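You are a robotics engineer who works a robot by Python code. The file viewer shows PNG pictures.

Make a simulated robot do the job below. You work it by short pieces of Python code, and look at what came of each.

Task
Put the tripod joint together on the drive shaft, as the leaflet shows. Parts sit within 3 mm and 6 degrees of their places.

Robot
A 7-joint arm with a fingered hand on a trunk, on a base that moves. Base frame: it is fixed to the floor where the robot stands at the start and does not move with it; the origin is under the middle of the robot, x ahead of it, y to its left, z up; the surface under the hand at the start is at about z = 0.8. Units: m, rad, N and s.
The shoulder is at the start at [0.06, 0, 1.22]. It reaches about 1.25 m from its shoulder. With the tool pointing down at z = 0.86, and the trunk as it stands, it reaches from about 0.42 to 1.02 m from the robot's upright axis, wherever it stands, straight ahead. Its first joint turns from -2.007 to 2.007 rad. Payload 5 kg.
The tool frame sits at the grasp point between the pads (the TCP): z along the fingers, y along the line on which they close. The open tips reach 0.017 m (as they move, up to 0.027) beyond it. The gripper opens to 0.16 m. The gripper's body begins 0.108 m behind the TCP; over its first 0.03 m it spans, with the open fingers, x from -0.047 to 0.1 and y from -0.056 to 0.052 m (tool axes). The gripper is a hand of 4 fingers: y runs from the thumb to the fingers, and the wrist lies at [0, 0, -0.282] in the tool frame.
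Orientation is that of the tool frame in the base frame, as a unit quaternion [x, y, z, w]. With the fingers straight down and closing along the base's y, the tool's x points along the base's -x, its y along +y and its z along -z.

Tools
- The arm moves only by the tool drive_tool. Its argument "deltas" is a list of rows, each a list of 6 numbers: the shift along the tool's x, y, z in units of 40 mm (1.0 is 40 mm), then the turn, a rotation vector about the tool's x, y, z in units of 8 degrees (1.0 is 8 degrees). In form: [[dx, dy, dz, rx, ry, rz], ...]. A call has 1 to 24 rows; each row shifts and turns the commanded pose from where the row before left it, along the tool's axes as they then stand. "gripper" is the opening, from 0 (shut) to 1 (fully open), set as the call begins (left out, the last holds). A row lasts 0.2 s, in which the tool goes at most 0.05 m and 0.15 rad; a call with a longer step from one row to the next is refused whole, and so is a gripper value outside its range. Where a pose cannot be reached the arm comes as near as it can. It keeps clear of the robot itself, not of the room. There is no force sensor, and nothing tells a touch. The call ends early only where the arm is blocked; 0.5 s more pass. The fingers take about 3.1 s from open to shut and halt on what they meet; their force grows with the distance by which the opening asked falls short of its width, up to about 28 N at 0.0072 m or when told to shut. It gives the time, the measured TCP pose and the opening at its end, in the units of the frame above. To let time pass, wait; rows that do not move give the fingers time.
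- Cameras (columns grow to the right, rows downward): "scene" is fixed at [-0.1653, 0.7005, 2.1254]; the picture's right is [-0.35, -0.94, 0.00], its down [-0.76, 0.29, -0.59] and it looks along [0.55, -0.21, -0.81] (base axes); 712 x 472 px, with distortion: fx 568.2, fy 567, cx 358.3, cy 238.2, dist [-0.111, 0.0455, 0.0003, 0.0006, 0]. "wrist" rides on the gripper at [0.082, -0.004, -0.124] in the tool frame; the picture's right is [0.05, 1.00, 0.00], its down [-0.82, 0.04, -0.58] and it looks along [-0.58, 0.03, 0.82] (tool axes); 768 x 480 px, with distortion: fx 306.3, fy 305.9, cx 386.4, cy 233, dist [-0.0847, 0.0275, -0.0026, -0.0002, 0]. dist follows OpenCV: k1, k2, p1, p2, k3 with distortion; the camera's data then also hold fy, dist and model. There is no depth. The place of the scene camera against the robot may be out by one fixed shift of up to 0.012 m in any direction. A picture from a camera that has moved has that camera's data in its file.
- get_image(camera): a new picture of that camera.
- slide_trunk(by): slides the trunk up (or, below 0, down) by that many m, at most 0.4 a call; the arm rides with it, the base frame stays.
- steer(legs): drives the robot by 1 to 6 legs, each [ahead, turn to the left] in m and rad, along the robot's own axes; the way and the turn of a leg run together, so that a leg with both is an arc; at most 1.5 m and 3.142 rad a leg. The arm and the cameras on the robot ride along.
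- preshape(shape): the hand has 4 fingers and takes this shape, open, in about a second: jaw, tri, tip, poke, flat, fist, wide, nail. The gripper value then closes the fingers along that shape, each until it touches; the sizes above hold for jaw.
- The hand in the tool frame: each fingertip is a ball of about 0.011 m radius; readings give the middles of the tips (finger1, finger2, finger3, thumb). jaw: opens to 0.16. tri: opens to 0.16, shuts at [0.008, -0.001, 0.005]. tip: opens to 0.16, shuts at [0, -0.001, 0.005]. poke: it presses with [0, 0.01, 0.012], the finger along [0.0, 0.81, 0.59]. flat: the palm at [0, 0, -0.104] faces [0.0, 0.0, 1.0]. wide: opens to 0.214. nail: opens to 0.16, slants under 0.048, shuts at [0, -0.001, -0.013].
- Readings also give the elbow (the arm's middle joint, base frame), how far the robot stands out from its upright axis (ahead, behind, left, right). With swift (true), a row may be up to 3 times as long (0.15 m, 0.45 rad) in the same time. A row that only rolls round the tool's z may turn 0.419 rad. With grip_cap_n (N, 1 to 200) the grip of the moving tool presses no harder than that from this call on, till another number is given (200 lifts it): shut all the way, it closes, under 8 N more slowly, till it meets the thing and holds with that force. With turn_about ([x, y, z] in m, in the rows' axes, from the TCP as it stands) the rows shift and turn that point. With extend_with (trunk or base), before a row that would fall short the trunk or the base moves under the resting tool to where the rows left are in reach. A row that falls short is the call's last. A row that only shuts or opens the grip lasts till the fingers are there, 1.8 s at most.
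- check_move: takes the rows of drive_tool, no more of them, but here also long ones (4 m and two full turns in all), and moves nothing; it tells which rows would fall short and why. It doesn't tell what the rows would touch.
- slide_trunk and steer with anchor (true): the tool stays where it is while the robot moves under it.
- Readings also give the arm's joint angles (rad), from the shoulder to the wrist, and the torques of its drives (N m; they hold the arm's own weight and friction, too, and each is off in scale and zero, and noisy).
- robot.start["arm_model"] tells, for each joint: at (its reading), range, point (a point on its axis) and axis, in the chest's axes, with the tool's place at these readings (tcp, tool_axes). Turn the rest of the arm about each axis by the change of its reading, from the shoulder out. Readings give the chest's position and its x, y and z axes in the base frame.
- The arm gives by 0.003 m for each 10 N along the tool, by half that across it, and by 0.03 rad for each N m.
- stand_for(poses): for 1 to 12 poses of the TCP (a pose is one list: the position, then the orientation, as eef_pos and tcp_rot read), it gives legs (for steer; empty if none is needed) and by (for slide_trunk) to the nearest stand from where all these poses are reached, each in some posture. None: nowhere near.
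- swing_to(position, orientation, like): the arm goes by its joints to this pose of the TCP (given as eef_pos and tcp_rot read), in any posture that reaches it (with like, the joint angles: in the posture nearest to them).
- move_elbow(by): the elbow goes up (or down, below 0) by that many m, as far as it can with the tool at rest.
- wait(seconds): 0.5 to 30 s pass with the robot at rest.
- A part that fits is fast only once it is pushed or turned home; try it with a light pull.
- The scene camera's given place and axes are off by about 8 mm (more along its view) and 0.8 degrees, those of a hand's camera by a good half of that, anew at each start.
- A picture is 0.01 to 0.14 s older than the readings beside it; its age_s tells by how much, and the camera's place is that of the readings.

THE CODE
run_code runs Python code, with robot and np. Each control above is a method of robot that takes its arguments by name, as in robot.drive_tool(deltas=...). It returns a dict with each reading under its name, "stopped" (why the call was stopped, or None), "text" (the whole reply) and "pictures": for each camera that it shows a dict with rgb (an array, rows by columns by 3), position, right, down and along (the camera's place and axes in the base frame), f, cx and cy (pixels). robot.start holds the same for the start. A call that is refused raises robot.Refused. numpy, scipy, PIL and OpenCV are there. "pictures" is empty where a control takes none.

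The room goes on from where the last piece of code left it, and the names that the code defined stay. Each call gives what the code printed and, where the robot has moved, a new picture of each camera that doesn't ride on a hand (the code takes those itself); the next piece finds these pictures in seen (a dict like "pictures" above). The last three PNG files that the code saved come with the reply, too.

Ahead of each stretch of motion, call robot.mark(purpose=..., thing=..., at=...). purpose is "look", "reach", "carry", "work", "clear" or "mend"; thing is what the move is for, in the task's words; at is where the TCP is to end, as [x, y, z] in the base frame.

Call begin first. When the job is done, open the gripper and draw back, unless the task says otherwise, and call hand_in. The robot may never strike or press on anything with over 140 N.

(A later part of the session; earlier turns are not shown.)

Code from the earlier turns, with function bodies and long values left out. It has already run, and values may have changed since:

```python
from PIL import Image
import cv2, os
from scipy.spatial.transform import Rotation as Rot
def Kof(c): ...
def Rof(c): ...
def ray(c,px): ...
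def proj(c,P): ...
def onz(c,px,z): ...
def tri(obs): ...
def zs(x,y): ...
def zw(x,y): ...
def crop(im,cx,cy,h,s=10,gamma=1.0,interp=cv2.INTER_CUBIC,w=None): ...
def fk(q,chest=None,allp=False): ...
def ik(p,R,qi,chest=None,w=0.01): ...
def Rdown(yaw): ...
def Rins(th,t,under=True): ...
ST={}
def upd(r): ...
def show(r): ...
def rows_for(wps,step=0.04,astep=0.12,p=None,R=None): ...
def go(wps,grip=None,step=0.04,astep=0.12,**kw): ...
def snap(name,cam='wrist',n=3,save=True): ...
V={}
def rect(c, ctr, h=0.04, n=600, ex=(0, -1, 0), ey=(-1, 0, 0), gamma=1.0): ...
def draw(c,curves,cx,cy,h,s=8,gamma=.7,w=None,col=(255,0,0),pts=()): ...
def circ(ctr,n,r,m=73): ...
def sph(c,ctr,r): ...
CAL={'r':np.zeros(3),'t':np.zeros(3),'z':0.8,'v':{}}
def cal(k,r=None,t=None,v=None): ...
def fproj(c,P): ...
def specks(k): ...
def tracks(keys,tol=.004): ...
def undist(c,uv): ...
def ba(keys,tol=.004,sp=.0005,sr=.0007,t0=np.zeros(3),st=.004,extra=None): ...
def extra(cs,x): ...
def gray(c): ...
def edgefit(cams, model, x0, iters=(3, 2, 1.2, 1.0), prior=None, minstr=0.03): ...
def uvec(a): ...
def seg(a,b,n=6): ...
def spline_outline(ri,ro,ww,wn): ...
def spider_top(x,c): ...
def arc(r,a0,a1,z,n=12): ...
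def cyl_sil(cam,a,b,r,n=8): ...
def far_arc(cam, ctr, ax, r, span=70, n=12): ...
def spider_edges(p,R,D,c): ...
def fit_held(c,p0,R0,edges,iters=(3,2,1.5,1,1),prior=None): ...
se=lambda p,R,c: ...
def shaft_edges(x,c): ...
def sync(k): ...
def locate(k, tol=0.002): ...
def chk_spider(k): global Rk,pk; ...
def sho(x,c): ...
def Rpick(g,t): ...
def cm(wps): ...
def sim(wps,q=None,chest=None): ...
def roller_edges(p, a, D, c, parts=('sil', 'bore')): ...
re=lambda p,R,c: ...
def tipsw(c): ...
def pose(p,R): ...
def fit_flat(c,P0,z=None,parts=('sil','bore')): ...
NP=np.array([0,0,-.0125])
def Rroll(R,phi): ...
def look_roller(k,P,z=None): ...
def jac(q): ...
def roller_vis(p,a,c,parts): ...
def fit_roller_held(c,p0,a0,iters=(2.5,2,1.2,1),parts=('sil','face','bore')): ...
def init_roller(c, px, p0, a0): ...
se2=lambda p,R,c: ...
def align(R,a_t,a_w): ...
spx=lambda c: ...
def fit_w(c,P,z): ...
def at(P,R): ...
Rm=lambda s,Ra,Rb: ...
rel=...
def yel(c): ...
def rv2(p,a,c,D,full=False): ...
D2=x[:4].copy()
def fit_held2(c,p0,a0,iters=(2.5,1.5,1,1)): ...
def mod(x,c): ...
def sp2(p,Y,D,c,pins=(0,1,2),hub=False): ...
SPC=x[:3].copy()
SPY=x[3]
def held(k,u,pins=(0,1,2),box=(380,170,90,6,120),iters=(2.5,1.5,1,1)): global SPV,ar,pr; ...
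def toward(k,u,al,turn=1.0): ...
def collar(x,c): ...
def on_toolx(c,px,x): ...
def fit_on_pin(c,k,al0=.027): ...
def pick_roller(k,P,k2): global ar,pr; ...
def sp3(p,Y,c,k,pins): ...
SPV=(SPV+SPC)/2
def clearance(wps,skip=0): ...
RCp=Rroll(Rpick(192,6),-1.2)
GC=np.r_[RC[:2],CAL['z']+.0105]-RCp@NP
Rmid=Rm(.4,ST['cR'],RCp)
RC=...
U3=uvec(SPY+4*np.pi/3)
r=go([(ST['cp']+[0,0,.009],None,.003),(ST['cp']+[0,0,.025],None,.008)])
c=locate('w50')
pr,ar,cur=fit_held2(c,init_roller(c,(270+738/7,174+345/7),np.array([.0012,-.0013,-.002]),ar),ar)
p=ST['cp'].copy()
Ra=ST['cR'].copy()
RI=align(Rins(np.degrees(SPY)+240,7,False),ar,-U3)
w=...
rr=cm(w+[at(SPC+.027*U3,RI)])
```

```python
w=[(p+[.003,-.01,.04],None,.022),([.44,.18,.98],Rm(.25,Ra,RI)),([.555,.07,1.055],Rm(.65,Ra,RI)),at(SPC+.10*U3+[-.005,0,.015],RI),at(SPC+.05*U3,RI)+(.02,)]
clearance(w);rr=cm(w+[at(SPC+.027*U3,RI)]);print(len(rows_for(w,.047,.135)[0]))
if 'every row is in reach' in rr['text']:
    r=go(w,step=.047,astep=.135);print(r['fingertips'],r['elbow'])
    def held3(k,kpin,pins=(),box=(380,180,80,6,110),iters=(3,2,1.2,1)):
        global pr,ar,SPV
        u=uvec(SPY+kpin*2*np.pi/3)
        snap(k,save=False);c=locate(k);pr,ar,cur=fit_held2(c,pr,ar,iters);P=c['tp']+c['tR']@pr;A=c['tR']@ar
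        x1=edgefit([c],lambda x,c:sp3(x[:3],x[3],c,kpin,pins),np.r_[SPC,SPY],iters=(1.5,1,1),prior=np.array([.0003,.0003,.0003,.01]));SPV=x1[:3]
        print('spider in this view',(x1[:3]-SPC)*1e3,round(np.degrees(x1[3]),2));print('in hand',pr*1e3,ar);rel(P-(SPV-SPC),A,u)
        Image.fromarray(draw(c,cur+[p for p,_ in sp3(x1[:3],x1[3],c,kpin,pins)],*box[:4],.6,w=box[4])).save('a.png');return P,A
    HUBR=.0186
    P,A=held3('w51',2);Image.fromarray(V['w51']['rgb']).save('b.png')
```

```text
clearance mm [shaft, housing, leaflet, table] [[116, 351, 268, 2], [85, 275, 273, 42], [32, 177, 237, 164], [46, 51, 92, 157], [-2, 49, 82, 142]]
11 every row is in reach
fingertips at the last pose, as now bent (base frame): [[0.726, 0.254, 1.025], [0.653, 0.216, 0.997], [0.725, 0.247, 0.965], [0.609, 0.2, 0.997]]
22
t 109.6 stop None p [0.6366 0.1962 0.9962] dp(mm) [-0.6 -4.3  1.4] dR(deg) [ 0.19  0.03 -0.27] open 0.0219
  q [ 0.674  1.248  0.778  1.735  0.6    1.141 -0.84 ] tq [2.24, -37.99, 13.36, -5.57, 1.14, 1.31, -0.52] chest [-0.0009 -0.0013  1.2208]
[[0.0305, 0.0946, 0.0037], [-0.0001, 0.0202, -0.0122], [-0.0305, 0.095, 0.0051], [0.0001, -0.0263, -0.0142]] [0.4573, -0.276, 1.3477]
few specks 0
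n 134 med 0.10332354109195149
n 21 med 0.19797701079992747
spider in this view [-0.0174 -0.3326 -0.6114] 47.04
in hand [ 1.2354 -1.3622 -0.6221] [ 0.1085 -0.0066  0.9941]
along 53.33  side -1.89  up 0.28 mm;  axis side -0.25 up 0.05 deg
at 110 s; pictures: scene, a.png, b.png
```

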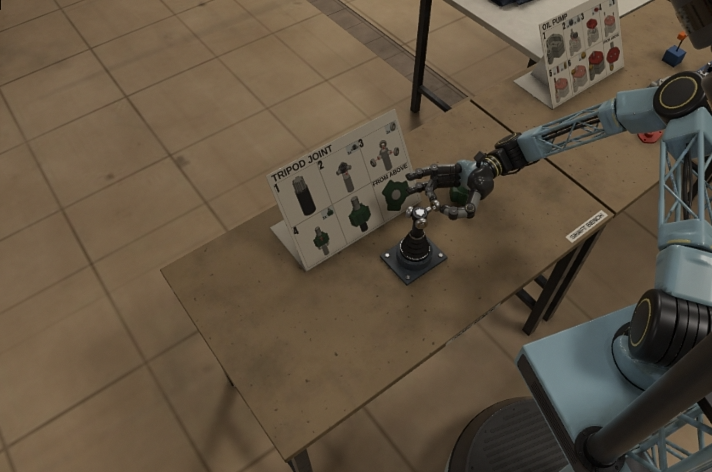

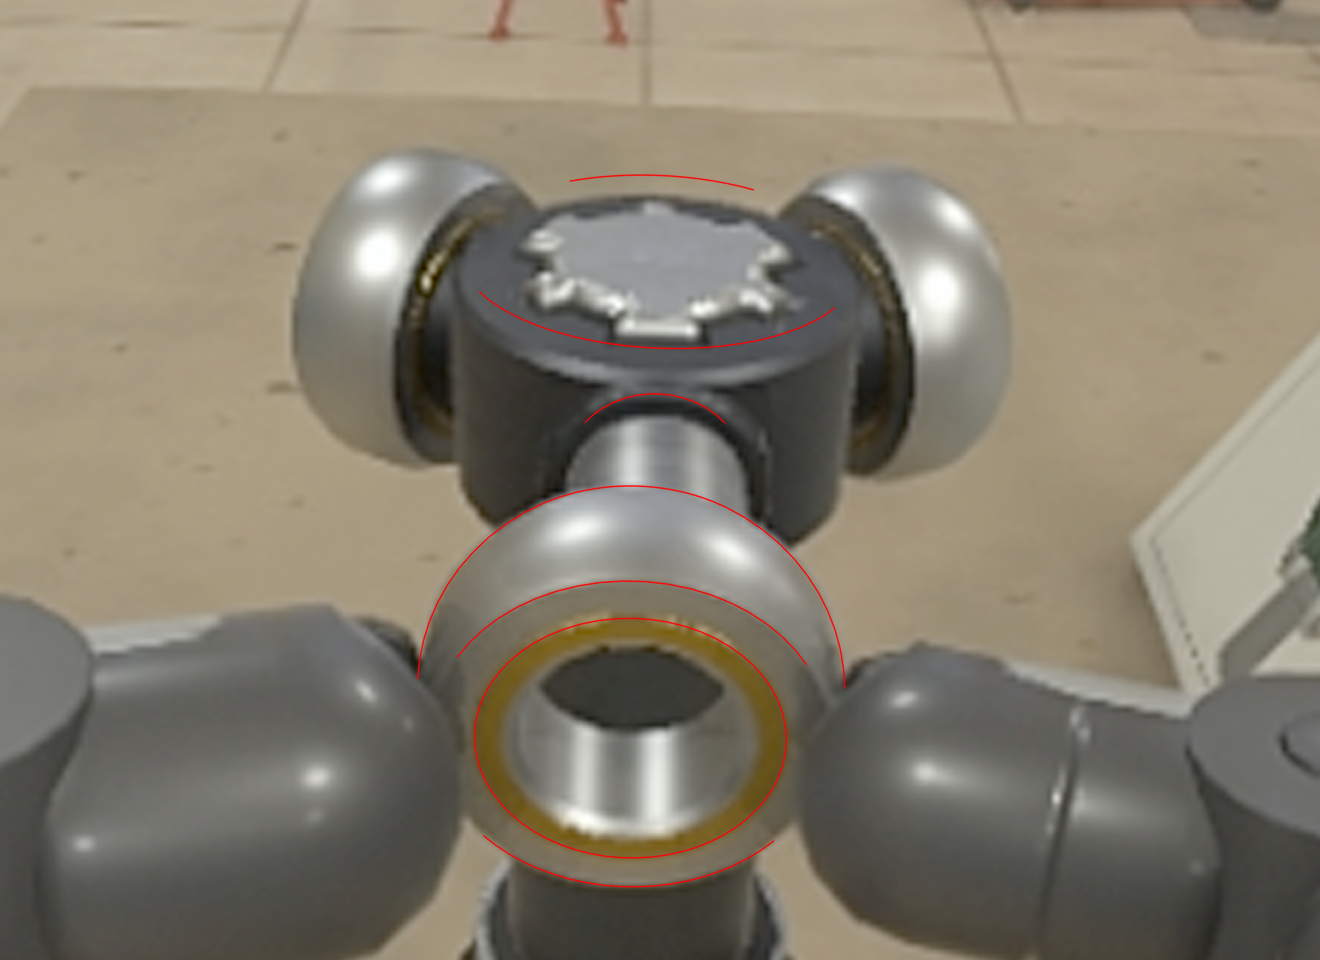

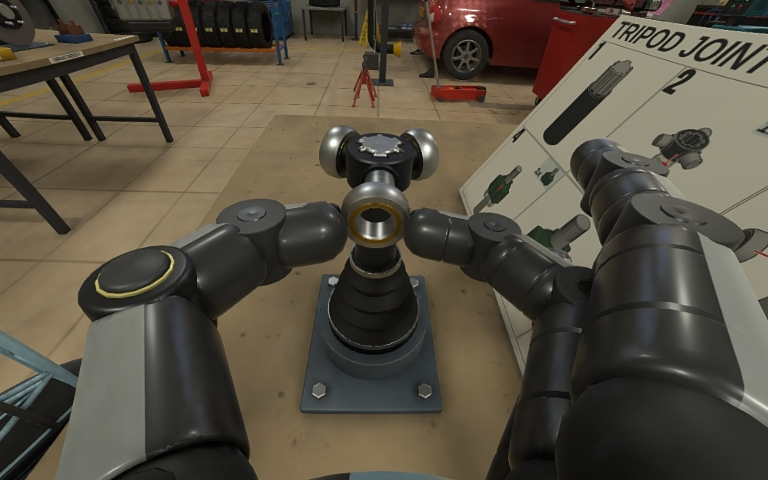

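```python
def roll_sil(p,a,c,a0,a1,n=24):
    Ro,T,Rf,_=D2;d=c['position']-p;e1=d-a*(d@a);e1/=np.linalg.norm(e1);e2=np.cross(a,e1);t=np.radians(np.arange(0,360,2))
    hs=np.linspace(-T/2,T/2,25);rs=Ro-(Ro-Rf)*(hs/(T/2))**2
    allp=np.vstack([p+h*a+r*(np.cos(t)[:,None]*e1+np.sin(t)[:,None]*e2) for r,h in zip(rs,hs)])
    w=-d/np.linalg.norm(d);b1=a-w*(a@w);b1/=np.linalg.norm(b1);b2=np.cross(w,b1);Q=allp-c['position'];Q=Q/(Q@w)[:,None]
    t=np.radians(np.linspace(a0,a1,n));S=np.c_[Q@b1,Q@b2]@np.c_[np.cos(t),np.sin(t)].T;W=np.exp((S-S.max(0))/6e-5);W/=W.sum(0);return W.T@allp
def sp4(p,Y,c):
    return sp3(p,Y,c,2,())+[(roll_sil(p+.0267*uvec(Y+k*2*np.pi/3)-[0,0,.0005],uvec(Y+k*2*np.pi/3),c,-95,95),0) for k in (0,1)]
CAL['v'].pop('w51',None);c=cal('w51')
x1=edgefit([c],lambda x,c:sp4(x[:3],x[3],c),np.r_[SPC-[0,0,.002],SPY],iters=(3,2,1.2,1));print('spider alone',(x1[:3]-SPC)*1e3,np.degrees(x1[3]))
rel(c['tp']+c['tR']@pr-(x1[:3]-SPC),c['tR']@ar,U3)
c=locate('w51',tol=.005)
x1=edgefit([c],lambda x,c:sp4(x[:3],x[3],c),np.r_[SPC,SPY],iters=(2,1.2,1));print('after specks',(x1[:3]-SPC)*1e3,np.degrees(x1[3]))
rel(c['tp']+c['tR']@pr,c['tR']@ar,U3);rel(c['tp']+c['tR']@pr-(x1[:3]-SPC),c['tR']@ar,U3)
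Image.fromarray(draw(c,[p for p,_ in sp4(x1[:3],x1[3],c)],380,165,50,9,.6,w=75)).save('a.png')
```

```text
n 88 med 0.11765809953573189
spider alone [ 0.4792 -2.1759 -1.8023] 47.33239560532802
along 51.42  side -1.82  up 1.47 mm;  axis side -0.25 up 0.05 deg
w51 specks 48 med 0.11 v [ 0.16  1.77  1.35  1.54  0.59 -1.07] cam-cmd [-0.4 -2.3  1.2] [ 0.3  -0.07 -0.14]
n 88 med 0.12773361296599506
after specks [ 0.7713 -0.2875 -0.1584] 47.28165874979447
along 51.85  side -1.22  up 1.21 mm;  axis side -0.31 up -0.04 deg
along 51.35  side -1.87  up 1.37 mm;  axis side -0.31 up -0.04 deg
at 110 s; pictures: a.png
```

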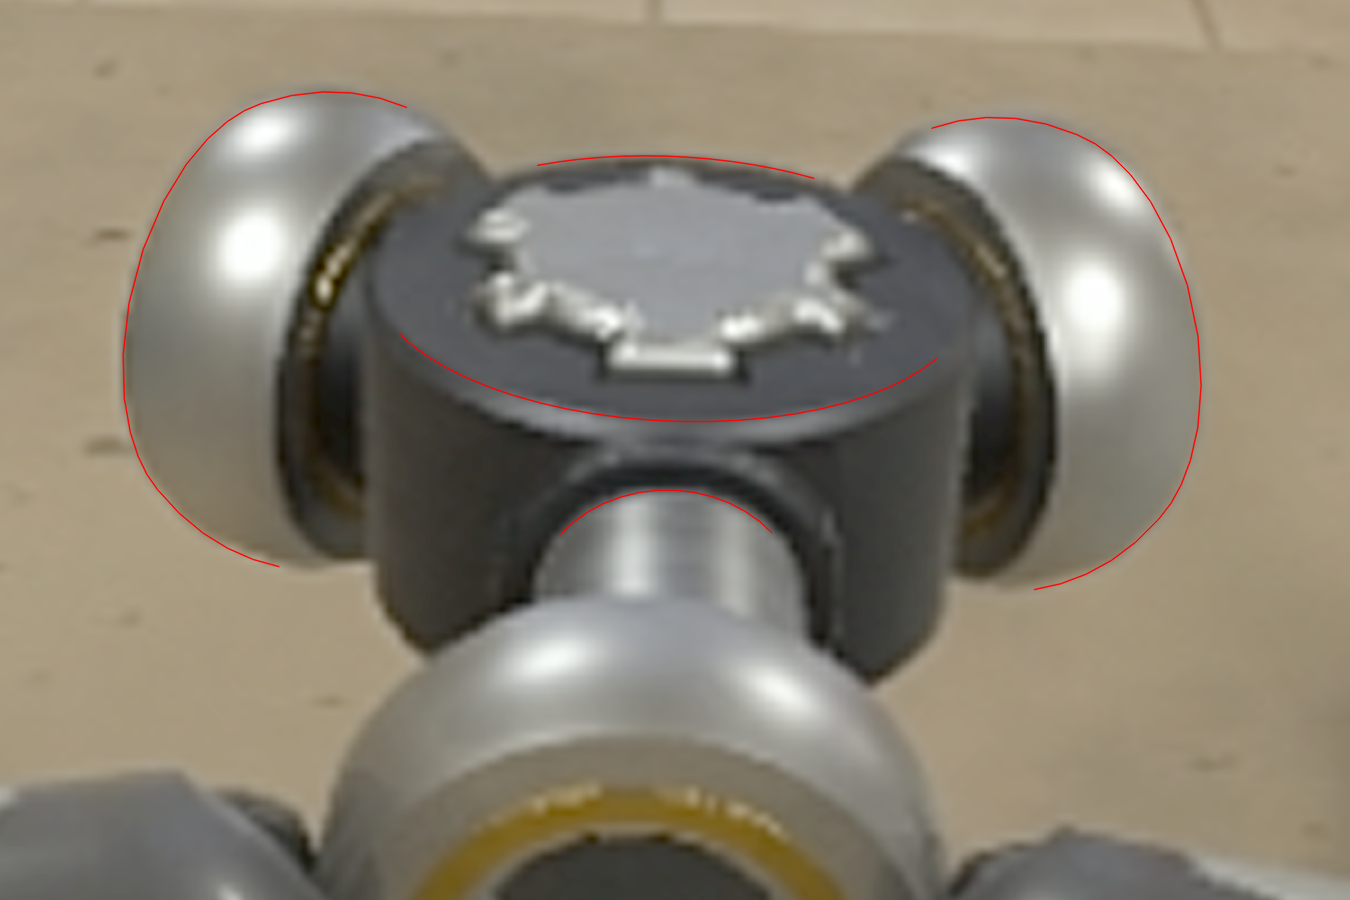

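```python
SPV=x1[:3].copy()
w=toward('w51',U3,.0428)
r=go([w+(.004,)])
def held4(k,box=(380,185,75,6,100)):
    global pr,ar,SPV
    snap(k,save=False);c=locate(k,tol=.005);pr,ar,cur=fit_held2(c,pr,ar,(3,2,1.2,1));P=c['tp']+c['tR']@pr;A=c['tR']@ar
    x1=edgefit([c],lambda x,c:sp4(x[:3],x[3],c),np.r_[SPV,SPY],iters=(2,1.2,1));SPV=x1[:3]
    print('spider in this view',(x1[:3]-SPC)*1e3,round(np.degrees(x1[3]),2));print('in hand',pr*1e3,ar);rel(P,A,U3);rel(P-(SPV-SPC),A,U3)
    Image.fromarray(draw(c,cur+[p for p,_ in sp4(x1[:3],x1[3],c)],*box[:4],.6,w=box[4])).save('a.png');return P,A
P,A=held4('w52')
```

```text
t 110.6 stop None p [0.6359 0.2053 0.9938] dp(mm) [-0.2 -1.7 -0.8] dR(deg) [-0.07  0.13  0.02] open 0.0219
  q [ 0.661  1.253  0.78   1.733  0.6    1.134 -0.838] tq [2.98, -37.52, 12.95, -6.05, 1.01, 1.46, -0.44] chest [-0.0005 -0.0008  1.2208]
w52 specks 55 med 0.13 v [-1.49  2.2   0.73  1.94  0.13  0.77] cam-cmd [-0.   0.7 -0.8] [-0.06  0.07  0.18]
n 132 med 0.09999591594710301
n 86 med 0.12842594113379874
spider in this view [ 0.9581 -0.1469 -0.1863] 47.3
in hand [ 1.214  -1.3574 -0.5933] [ 0.1078 -0.0048  0.9942]
along 42.59  side 0.84  up -1.00 mm;  axis side 0.08 up 0.07 deg
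along 42.17  side -0.03  up -0.82 mm;  axis side 0.08 up 0.07 deg
at 111 s; pictures: scene, a.png
```

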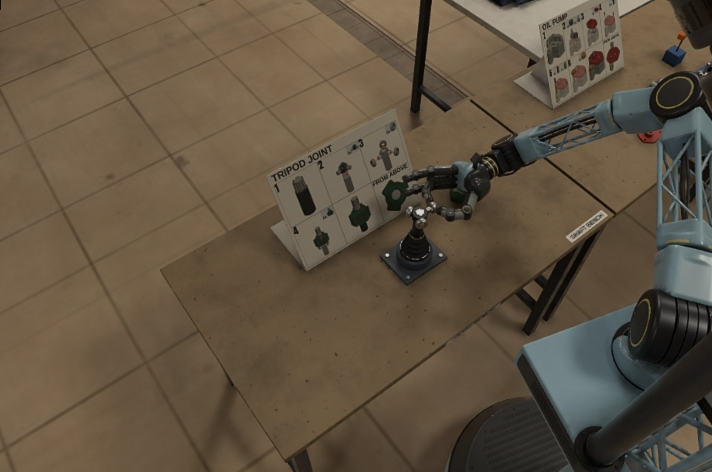

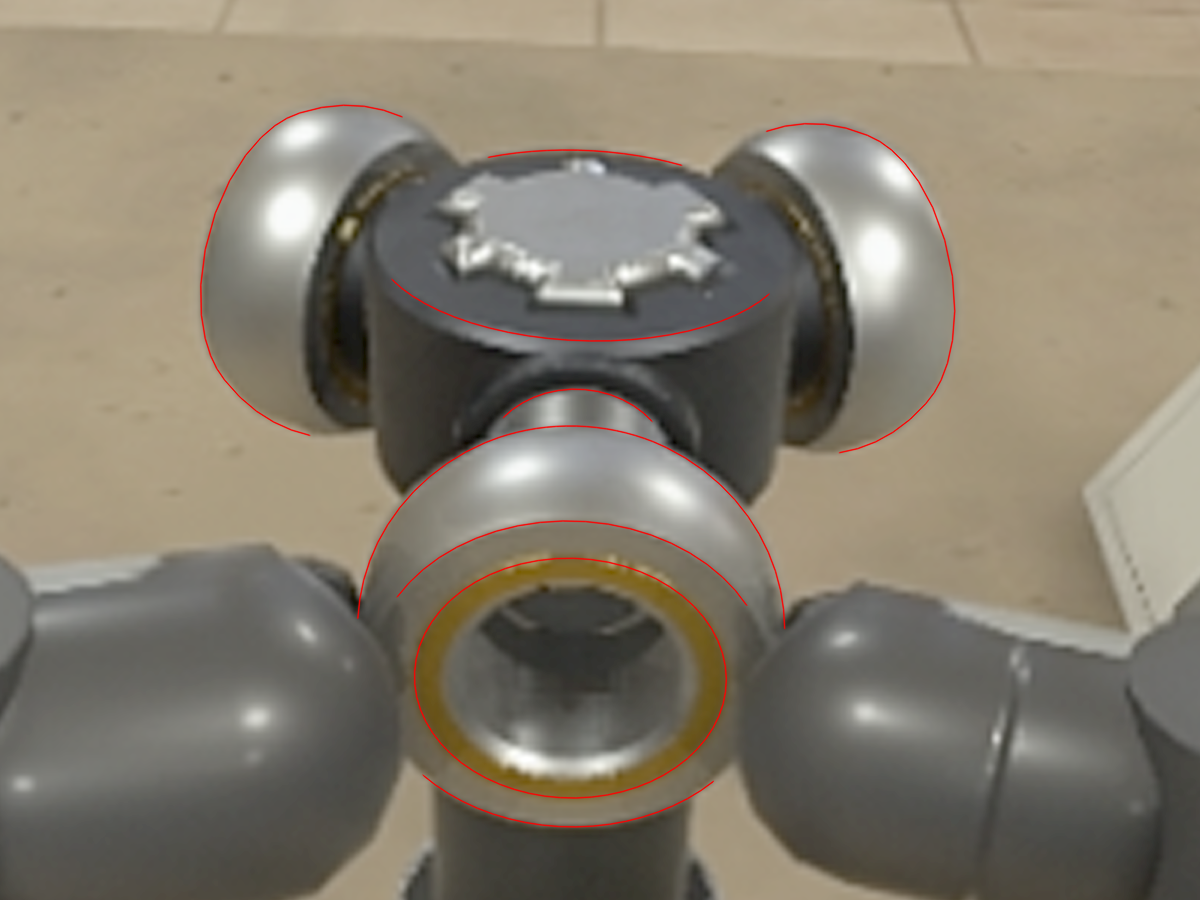

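```python
robot.mark(purpose='work',thing='roller',at=(SPC+.027*U3).tolist())
p,R=toward('w52',U3,.0412,turn=0)
r=go([(p,R,.003),(p-.012*U3,None,.004),(p-.0165*U3,None,.0023)]);print(r['fingertips'])
snap('w53',save=False);c=locate('w53',tol=.005);pr,ar,cur=fit_held2(c,pr,ar,(3,2,1.2,1))
m5=lambda x,c:sp4(x[:3],x[3],c)[1:2]+sp4(x[:3],x[3],c)[3:]
x1=edgefit([c],m5,np.r_[SPV,SPY],iters=(2,1.2,1));print((x1[:3]-SPC)*1e3,np.degrees(x1[3]),pr*1e3)
rel(c['tp']+c['tR']@pr-(x1[:3]-SPC),c['tR']@ar,U3)
Image.fromarray(draw(c,cur+[p for p,_ in m5(x1,c)],380,195,65,7,.6,w=95)).save('a.png')
```

```text
t 111.9 stop None p [0.6313 0.223  0.9953] dp(mm) [ 0.4 -1.4  0.7] dR(deg) [ 0.03  0.13 -0.21] open 0.0215
  q [ 0.649  1.255  0.791  1.751  0.613  1.105 -0.845] tq [-0.27, -36.08, 14.48, -4.25, 1.09, 1.22, -0.51] chest [-0.0007 -0.0013  1.2208]
[[0.0305, 0.0946, 0.0037], [0.0006, 0.0211, -0.0113], [-0.0305, 0.095, 0.0051], [0.001, -0.0254, -0.0139]]
w53 specks 57 med 0.14 v [-1.37  1.8  -0.33  1.18  0.2   1.61] cam-cmd [ 0.4 -1.5 -0.2] [-0.02 -0.03 -0.08]
n 138 med 0.11404392585977183
n 54 med 0.1873929315453491
[ 0.6866 -0.0255  0.3041] 47.51884972480308 [ 1.245  -1.1107 -0.7133]
along 26.57  side 0.45  up -0.67 mm;  axis side 0.98 up -0.23 deg
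at 112 s; pictures: scene, a.png
```

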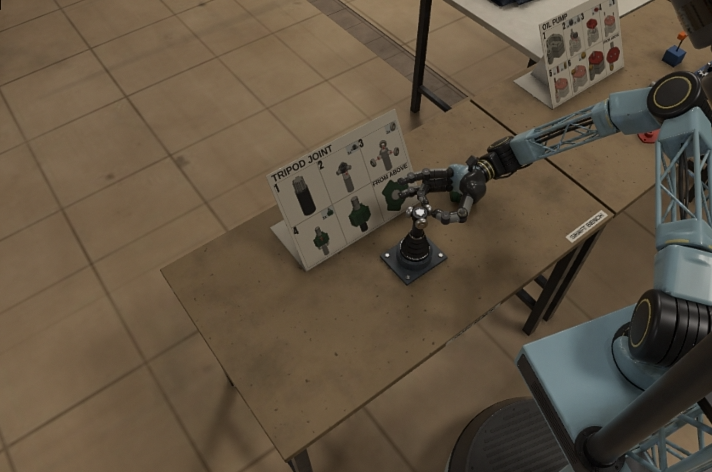

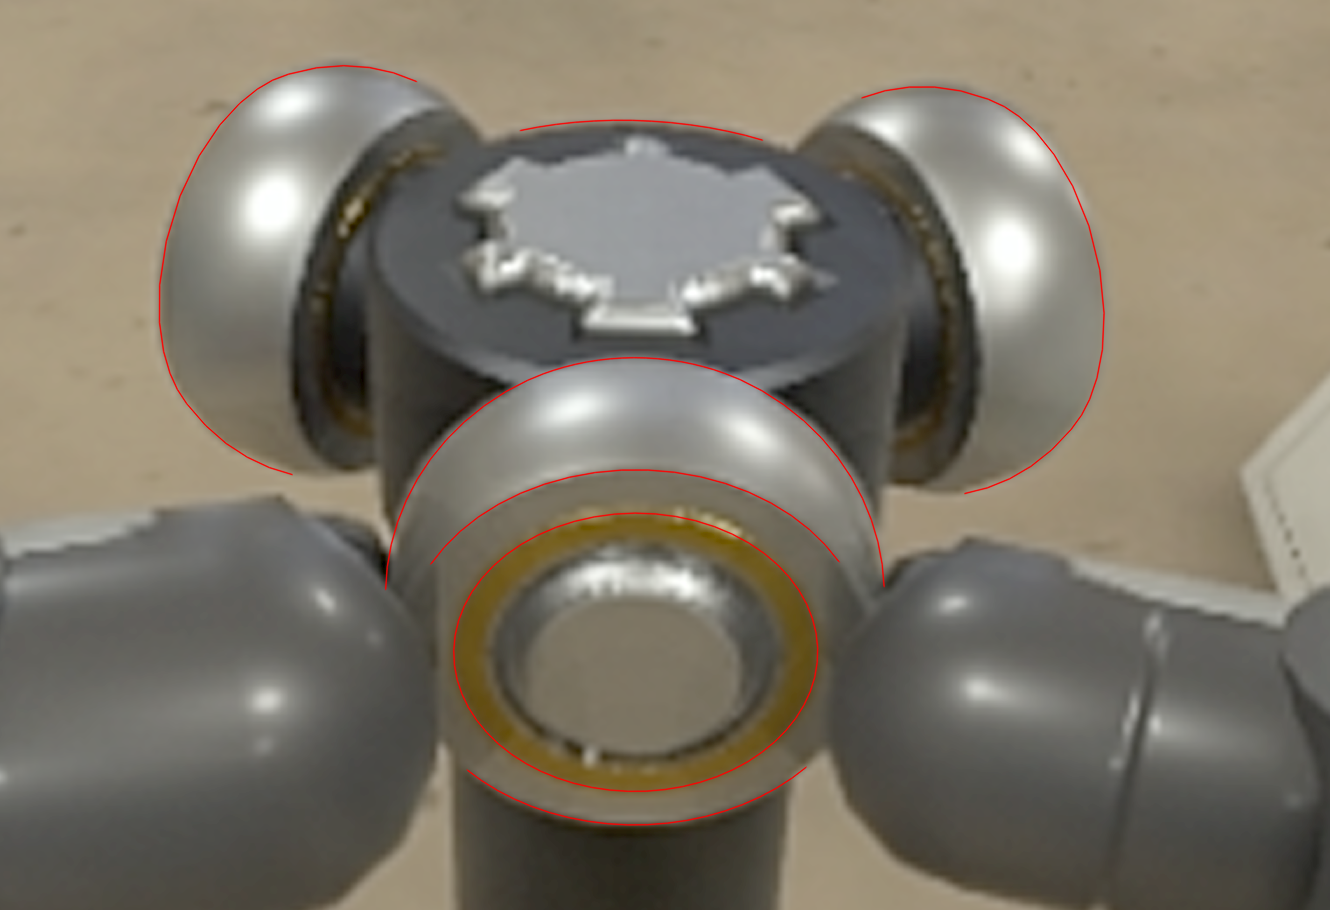

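```python
c0,c1,c36,c40,c44,c47=[cal(k) for k in ['w0','w1','w36','w40','w44','w47']]
HT,e=tri([(c1,(54,229)),(c36,(50,118)),(c44,(515.5,152))]);print(HT,e)
ims=[crop(c['rgb'],*fproj(c,np.r_[HT[:2],.85])[0][0].round(),h,280/h,.7) for c,h in ((c0,40),(c1,56),(c36,70),(c40,70),(c44,50),(c47,50))]
Image.fromarray(np.vstack([np.hstack(ims[:3]),np.hstack(ims[3:])])).save('a.png')
Image.fromarray(np.hstack([rect(c,np.r_[HT[:2],.845],.06,560,gamma=.7) for c in (c1,c36,c40)])).save('b.png')
```

```text
[0.7782 0.0164 0.9055] [np.float64(0.00023802034502081002), np.float64(9.324317271011654e-05), np.float64(0.00014853443547484276)]
at 112 s; pictures: a.png, b.png
```

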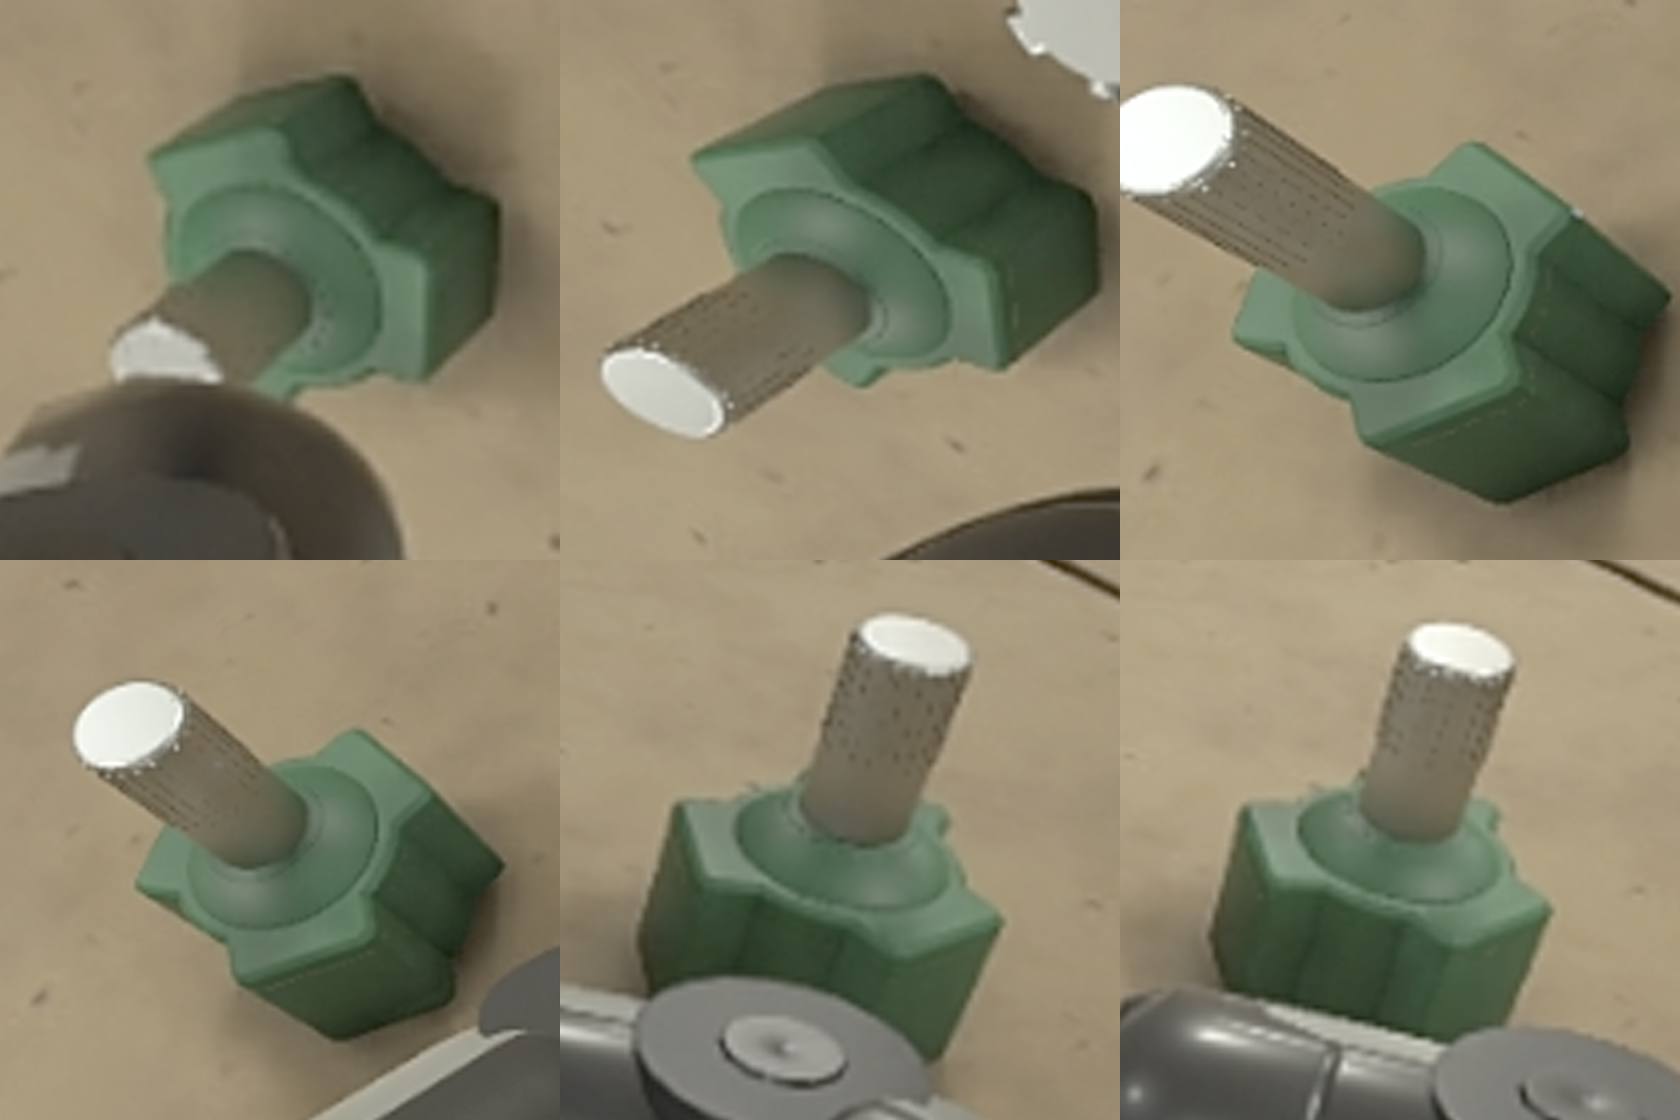

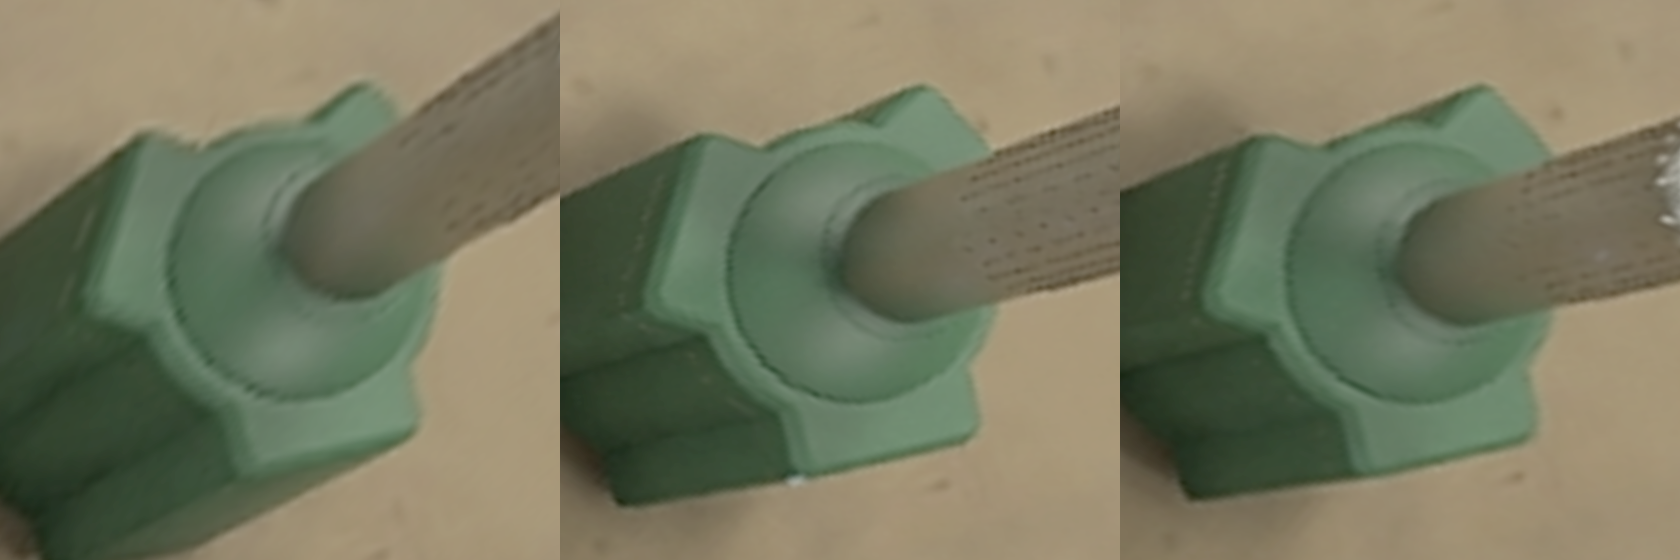

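```python
def green(c):
    f=c['rgb'].astype(np.float32);d=dict(c);y=(f[...,1]-f[...,0])/(f.mean(2)+15);d['rgb']=np.repeat((np.clip(y*250+120,0,255))[...,None],3,2).astype(np.uint8);d['name']='green';return d
def h_outline(RL,W,Rc,ch=0):
    S=[];h=W/2-ch;RL=RL-ch;Rc=Rc-ch;b=np.sqrt(Rc*Rc-h*h)
    for k in range(3):
        a=k*2*np.pi/3;u=uvec(a);v=uvec(a+np.pi/2)
        S+=[seg(u*(b+.002)-v*h,u*(RL-.003)-v*h,6),seg(u*RL-v*(h-.003),u*RL+v*(h-.003),16),seg(u*(RL-.003)+v*h,u*(b+.002)+v*h,6),np.array([Rc*uvec(t) for t in np.linspace(a+np.arcsin(h/Rc)+.06,a+2*np.pi/3-np.arcsin(h/Rc)-.06,10)])]
    return S
def h_cands(D,cam):
    RL,W,Rc,H,rs,Ht,rc,ch=D;C=[]
    for s in h_outline(RL,W,Rc): C+=[s+[0,0,H-ch],s+[0,0,.0003]]
    for s in h_outline(RL,W,Rc,ch): C.append(s+[0,0,H])
    rr=.002
    for k in range(3):
        u=uvec(k*2*np.pi/3);v=uvec(k*2*np.pi/3+np.pi/2)
        for sg in (1,-1):
            q=u*(RL-rr)+sg*v*(W/2-rr);C+=cyl_sil(cam,q+[0,0,.004],q+[0,0,H-.005],rr,10)
    return C
def h_select(p,R,D,c,block=None):
    cam=R.T@(c['position']-p);C=h_cands(D,cam);RL,W,Rc,H,rs,Ht,rc,ch=D;K=4
    def fill(m,P): cv2.fillConvexPoly(m,cv2.convexHull(np.round(fproj(c,p+P@R.T)[0]*K).astype(np.int32)),1)
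    m=np.zeros((480*K,768*K),np.uint8);st=m.copy();t=np.linspace(0,2*np.pi,60);ci=lambda r,z:np.c_[r*np.cos(t),r*np.sin(t),np.full(60,z)]
    fill(m,np.vstack([ci(Rc,0),ci(Rc,H-ch),ci(Rc-ch,H)]))
    for k in range(3):
        u=uvec(k*2*np.pi/3);v=uvec(k*2*np.pi/3+np.pi/2)
        fill(m,np.array([u*a+sg*v*b+[0,0,z] for z,e in ((0,0),(H-ch,0),(H,ch)) for a,b in ((.01,W/2-e),(RL-e-.0012,W/2-e),(RL-e,W/2-e-.0012)) for sg in (1,-1)]))
    fill(st,np.vstack([ci(rs+.002,H+.006),ci(rs+.002,Ht)]));fill(st,np.vstack([ci(rc,H),ci(rs+.004,H+.012)]))
    dist=cv2.distanceTransform(m,cv2.DIST_L2,3);sel=[]
    for i,s in enumerate(C):
        uv=fproj(c,p+s@R.T)[0];ij=np.round(uv*K).astype(int);ins=(uv[:,0]>4)&(uv[:,0]<763)&(uv[:,1]>4)&(uv[:,1]<475)
        ij=np.clip(ij,0,[768*K-1,480*K-1]);ok=ins&(dist[ij[:,1],ij[:,0]]<1.6)&(st[ij[:,1],ij[:,0]]==0)
        if block is not None: ok&=~block[ij[:,1]//K,ij[:,0]//K]
        j=np.nonzero(ok)[0]
        if len(j)>=3 and j[-1]-j[0]<len(j)+1: sel.append((i,j))
    return sel
def h_edges(p,R,D,c,sel):
    cam=R.T@(c['position']-p);RL,W,Rc,H,rs,Ht,rc,ch=D
    if c['name']=='green':
        C=h_cands(D,cam);return [(p+C[i][j]@R.T,0) for i,j in sel]
    a=np.degrees(np.arctan2(cam[1],cam[0]))
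    E=[arc(rc,a-95,a+95,H,40),arc(rs-.001,a+110,a+250,Ht,24)]+cyl_sil(cam,np.array([0,0,H+.02]),np.array([0,0,Ht-.003]),rs,12)
    return [(p+e@R.T,0) for e in E]
Rz=lambda a:Rot.from_euler('z',a).as_matrix()
xh=np.r_[HT[:2],np.radians(72),.040,.040,.032,.048,.013,.105,.028]
for it in range(2):
    cams=[]
    for c in (c0,c1,c36,cal('w37'),c40,c44,c47):
        dark=cv2.dilate(((c['rgb'].max(2)<95)&(c['rgb'][...,1].astype(int)-c['rgb'][...,0]<6)).astype(np.uint8),np.ones((3,3)))>0
        g=green(c);g['sel']=h_select(np.r_[xh[:2],CAL['z']],Rz(xh[2]),np.r_[xh[3:],.0015],c);cams.append(g)
        if c['name']!='w0': d=dict(c);d['sel']=None;cams.append(d)
    mod=lambda x,c:h_edges(np.r_[x[:2],CAL['z']],Rz(x[2]),np.r_[x[3:],.0015],c,c['sel'])
    xh=edgefit(cams,mod,xh,iters=(2.5,1.5,1));print(xh*1e3,np.degrees(xh[2]))
DH=np.r_[xh[3:],.0015];HP0=np.r_[xh[:2],CAL['z']];HY0=xh[2]
ims=[]
for i,h in ((1,56),(3,70),(9,50)):
    c=cams[i+1];ims.append(draw(c,[p for p,_ in mod(xh,cams[i])+mod(xh,c)],*fproj(c,np.r_[HT[:2],.85])[0][0].round(),h,280/h,.7))
Image.fromarray(np.hstack(ims)).save('a.png')
```

```text
n 1083 med 0.1878225728471324
[ 779.1653   14.7514 1269.9078   39.7997   39.2919   31.7826   46.7904   14.2986  104.6554   28.2628] 72.7603548646662
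n 1122 med 0.18927674004499798
[ 779.1556   14.7727 1270.8338   39.7119   39.3554   31.7525   46.858    14.3041  104.6674   28.2887] 72.81341205058567
at 112 s; pictures: a.png
```

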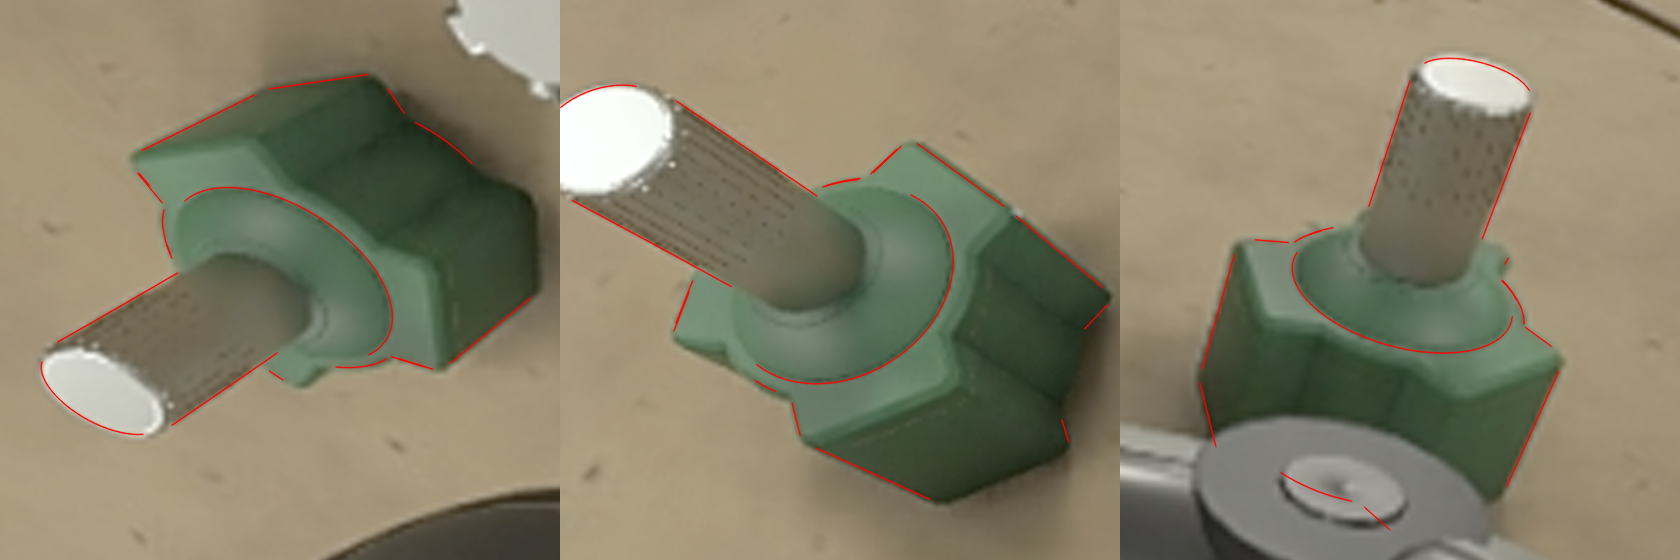

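```python
sync('w53');p=ST['cp'].copy();R=ST['cR'].copy()
robot.mark(purpose='clear',thing='roller',at=(p+.06*U3+[0,0,.03]).tolist())
r=go([(p+.001*U3,None)]*4,grip=.044/.16);print(r['fingertips'])
r=go([(p+.012*U3+[0,0,.002],None,.008),(p+.065*U3+[0,0,.03],None,.028)])
snap('w54',save=False);c=locate('w54',tol=.005)
x1=edgefit([c],m5,np.r_[SPV,SPY],iters=(2,1.2,1));print((x1[:3]-SPC)*1e3,np.degrees(x1[3]))
pp,aa,cur=fit_held2(c,c['tR'].T@(x1[:3]+.0267*U3-c['tp']),-c['tR'].T@U3);rel(c['tp']+c['tR']@pp-(x1[:3]-SPC),c['tR']@aa,U3)
Image.fromarray(draw(c,cur,*fproj(c,SPC+.01*U3)[0][0].round(),45,8,.6,w=70)).save('b.png')
sync('w54')
HC=HP0[:2]
RHg=Rpick(np.degrees(HY0)+30,0);GH=HP0+[0,0,.033]-RHg@np.array([0,.002,0])
robot.mark(purpose='reach',thing='housing',at=GH.tolist())
r=robot.preshape(shape='jaw');upd(r);print(r['fingertips'])
Ra=ST['cR'].copy()
w=[([.72,.085,1.03],Rm(.55,Ra,RHg)),(GH+[-.004,.006,.125],RHg),(GH+[0,0,.095],None,.03)]
clearance(w);sim(w+[(GH,None)]);rr=cm(w+[(GH,None)])
if 'every row is in reach' in rr['text']:
    r=go(w,grip=.104/.16,grip_cap_n=200,astep=.14);print(r['fingertips']);snap('w55')
```

```text
t 113.3 stop None p [0.6307 0.2217 0.9939] dp(mm) [-1.  -0.3 -0.5] dR(deg) [ 0.01  0.1  -0.08] open 0.0466
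  q [ 0.649  1.257  0.791  1.749  0.611  1.105 -0.845] tq [3.0, -37.42, 13.28, -5.41, 0.91, 1.22, -0.53] chest [-0.0008 -0.001   1.2208]
[[0.0298, 0.1153, -0.0071], [-0.0003, 0.0329, -0.0102], [-0.0301, 0.1183, -0.0085], [-0.0003, -0.0345, -0.0137]]
t 114.8 stop None p [0.6501 0.1619 1.0224] dp(mm) [-0.5  1.1 -2. ] dR(deg) [-0.22  0.06 -0.08] open 0.0423
  q [ 0.707  1.21   0.778  1.698  0.581  1.22  -0.796] tq [2.69, -37.68, 12.51, -6.78, 1.01, 1.2, -0.46] chest [-0.0007 -0.0009  1.2208]
w54 specks 66 med 0.11 v [-0.81  0.95  0.12  0.74  0.12 -1.47] cam-cmd [ 0.2  2.5 -2.2] [-0.12 -0.06 -0.04]
n 54 med 0.14125803266819487
[ 0.5888  0.4992 -0.2754] 47.17688202929753
n 135 med 0.10087769906356721
along 26.73  side 0.54  up -0.57 mm;  axis side 0.75 up -0.16 deg
[[0.0295, 0.0908, 0.006], [-0.0007, 0.0884, 0.0073], [-0.0298, 0.0919, 0.0066], [-0.0001, -0.0868, 0.0069]]
clearance mm [shaft, housing, leaflet, table] [[38, 66, 77, 169], [139, 30, 56, 141], [143, 0, 62, 111]]
[ 0.49  0.8   0.54  1.66  0.29  1.   -0.49] 0.0
[ 0.07  0.76  0.13  1.66 -0.14  0.74 -0.09] 0.0
[ 0.07  0.8   0.13  1.64 -0.14  0.7  -0.1 ] 0.0
[ 0.06  0.95  0.11  1.62 -0.16  0.58 -0.08] 0.0
7 every row is in reach
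fingertips at the last pose, as now bent (base frame): [[0.857, 0.063, 0.828], [0.862, 0.033, 0.827], [0.871, 0.004, 0.828], [0.69, -0.006, 0.829]]
t 118.8 stop None p [0.774  0.012  0.9305] dp(mm) [-3.2 -2.3  2.3] dR(deg) [0.29 0.36 0.01] open 0.1026
  q [ 0.08   0.801  0.136  1.648 -0.141  0.71  -0.103] tq [1.94, -40.2, 0.99, -13.36, -0.34, -0.46, -0.32] chest [-0.0008 -0.001   1.2208]
[[0.0306, 0.0625, 0.006], [0.0001, 0.0632, 0.0053], [-0.0301, 0.0627, 0.0061], [0.0005, -0.065, 0.0045]]
at 119 s; pictures: scene, b.png, w55.png
```

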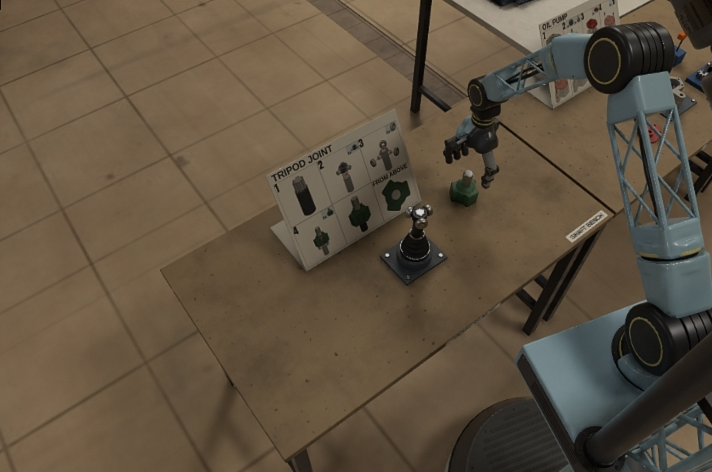

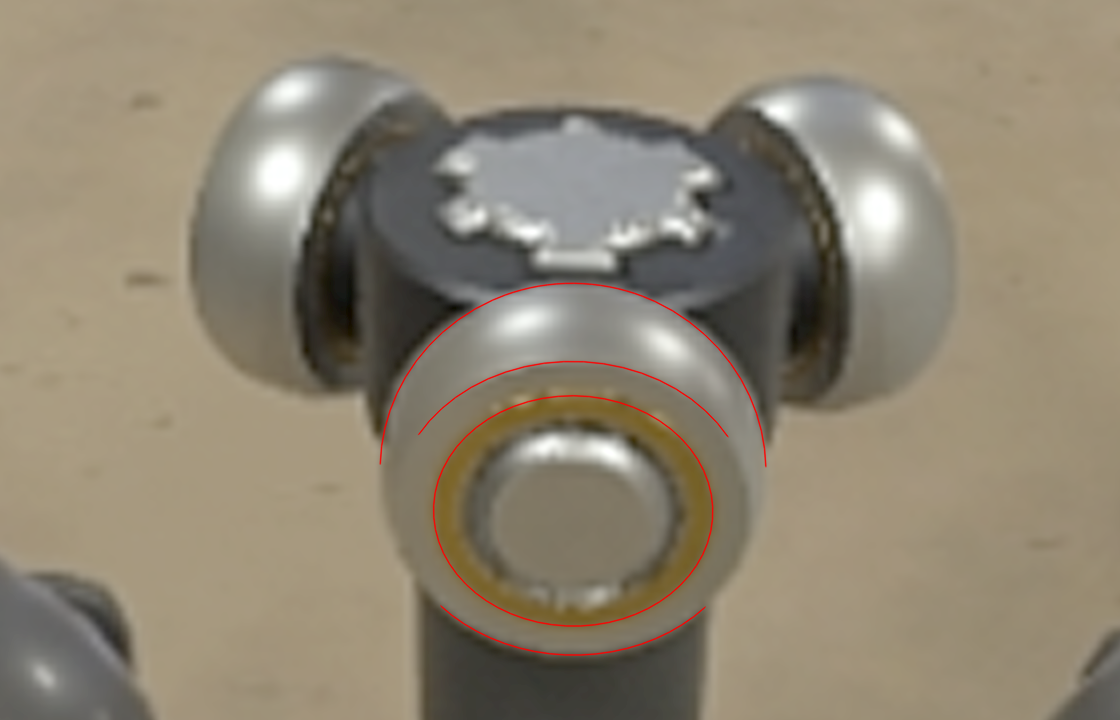

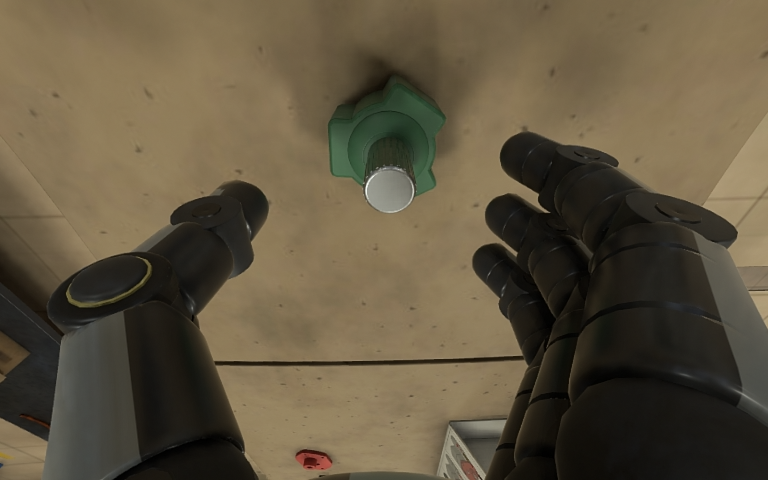

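```python
def darkmask(c):
    f=c['rgb'].astype(int);m=(f.max(2)<85)&(f[...,1]-f[...,0]<3)&(f[...,0]-f[...,2]<22)
    m=cv2.morphologyEx(m.astype(np.uint8),cv2.MORPH_OPEN,np.ones((7,7),np.uint8));return cv2.dilate(m,np.ones((7,7),np.uint8))>0
def fit_housing(c,p,R,flat=False,iters=(4,2.5,1.5,1),D=None):
    D=DH if D is None else D
    for it in range(2):
        g=green(c);g['sel']=h_select(p,R,D,c,darkmask(c));d=dict(c);d['sel']=None
        un=(lambda x:(np.r_[x[:2],p[2]],Rz(x[2])@R)) if flat else (lambda x:(x[:3],Rot.from_rotvec(x[3:]).as_matrix()@R))
        mod=lambda x,c:h_edges(*un(x),D,c,c['sel'])
        x=edgefit([g,d],mod,np.r_[p[:2],0] if flat else np.r_[p,0,0,0],iters=iters if it==0 else (1.2,1));cur=[q for q,_ in mod(x,g)+mod(x,d)];p,R=un(x)
    return p,R,cur
c=locate('w55',tol=.005)
P=onz(c,(390,189),CAL['z']+DH[5]);print(P)
Hp,HR,cur=fit_housing(c,np.r_[P[:2],CAL['z']],Rz(HY0),flat=True);print(Hp,Rot.from_matrix(HR).as_rotvec(degrees=True))
Image.fromarray(draw(c,cur,388,143,75,6,.7)).save('b.png')
sync('w55');HY=Rot.from_matrix(HR).as_rotvec()[2]
RHg=Rpick(np.degrees(HY)+30,0);GH=Hp+[0,0,.033]-RHg@np.array([0,.002,0])
r=go([(GH+[0,0,.04],RHg,.03),(GH,None,.014)]);print(r['fingertips'])
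snap('w56',save=False);c=locate('w56',tol=.005)
Hp2,HR2,cur=fit_housing(c,Hp,HR,flat=True);print(Hp2,Rot.from_matrix(HR2).as_rotvec(degrees=True),'in tool',c['tR'].T@(Hp2-c['tp'])*1e3)
Image.fromarray(draw(c,cur,385,260,150,3.4,.7,w=220)).save('a.png')
```

```text
w55 specks 43 med 0.06 v [-1.77  1.07 -0.76  1.33  2.19 -0.54] cam-cmd [-3.  -1.3  2.7] [0.35 0.5  0.17]
[0.7795 0.0158 0.9049]
n 125 med 0.2636931887319302
n 114 med 0.20947308572969972
[0.7794 0.0148 0.8002] [ 0.      0.     73.4743]
t 120.3 stop None p [0.7798 0.0148 0.8319] dp(mm) [ 2.3  0.5 -1.3] dR(deg) [-0.1  -0.5  -0.15] open 0.1026
  q [ 0.054  0.949  0.106  1.618 -0.162  0.576 -0.089] tq [2.73, -42.03, 0.99, -12.01, -0.31, -0.48, -0.35] chest [-0.0009 -0.0009  1.2208]
[[0.0306, 0.0625, 0.006], [0.0001, 0.0632, 0.0053], [-0.0301, 0.0627, 0.0061], [0.0005, -0.065, 0.0045]]
w56 specks 17 med 0.13 v [-0.12  2.38 -1.3   1.1   1.68 -1.09] cam-cmd [ 1.6  0.8 -1.2] [-0.05 -0.29 -0.02]
n 98 med 0.2933369872197021
n 97 med 0.2750523677597841
[0.7795 0.0144 0.8002] [ 0.      0.     72.6737] in tool [-0.6539  0.1584 31.7749]
at 120 s; pictures: scene, b.png, a.png
```

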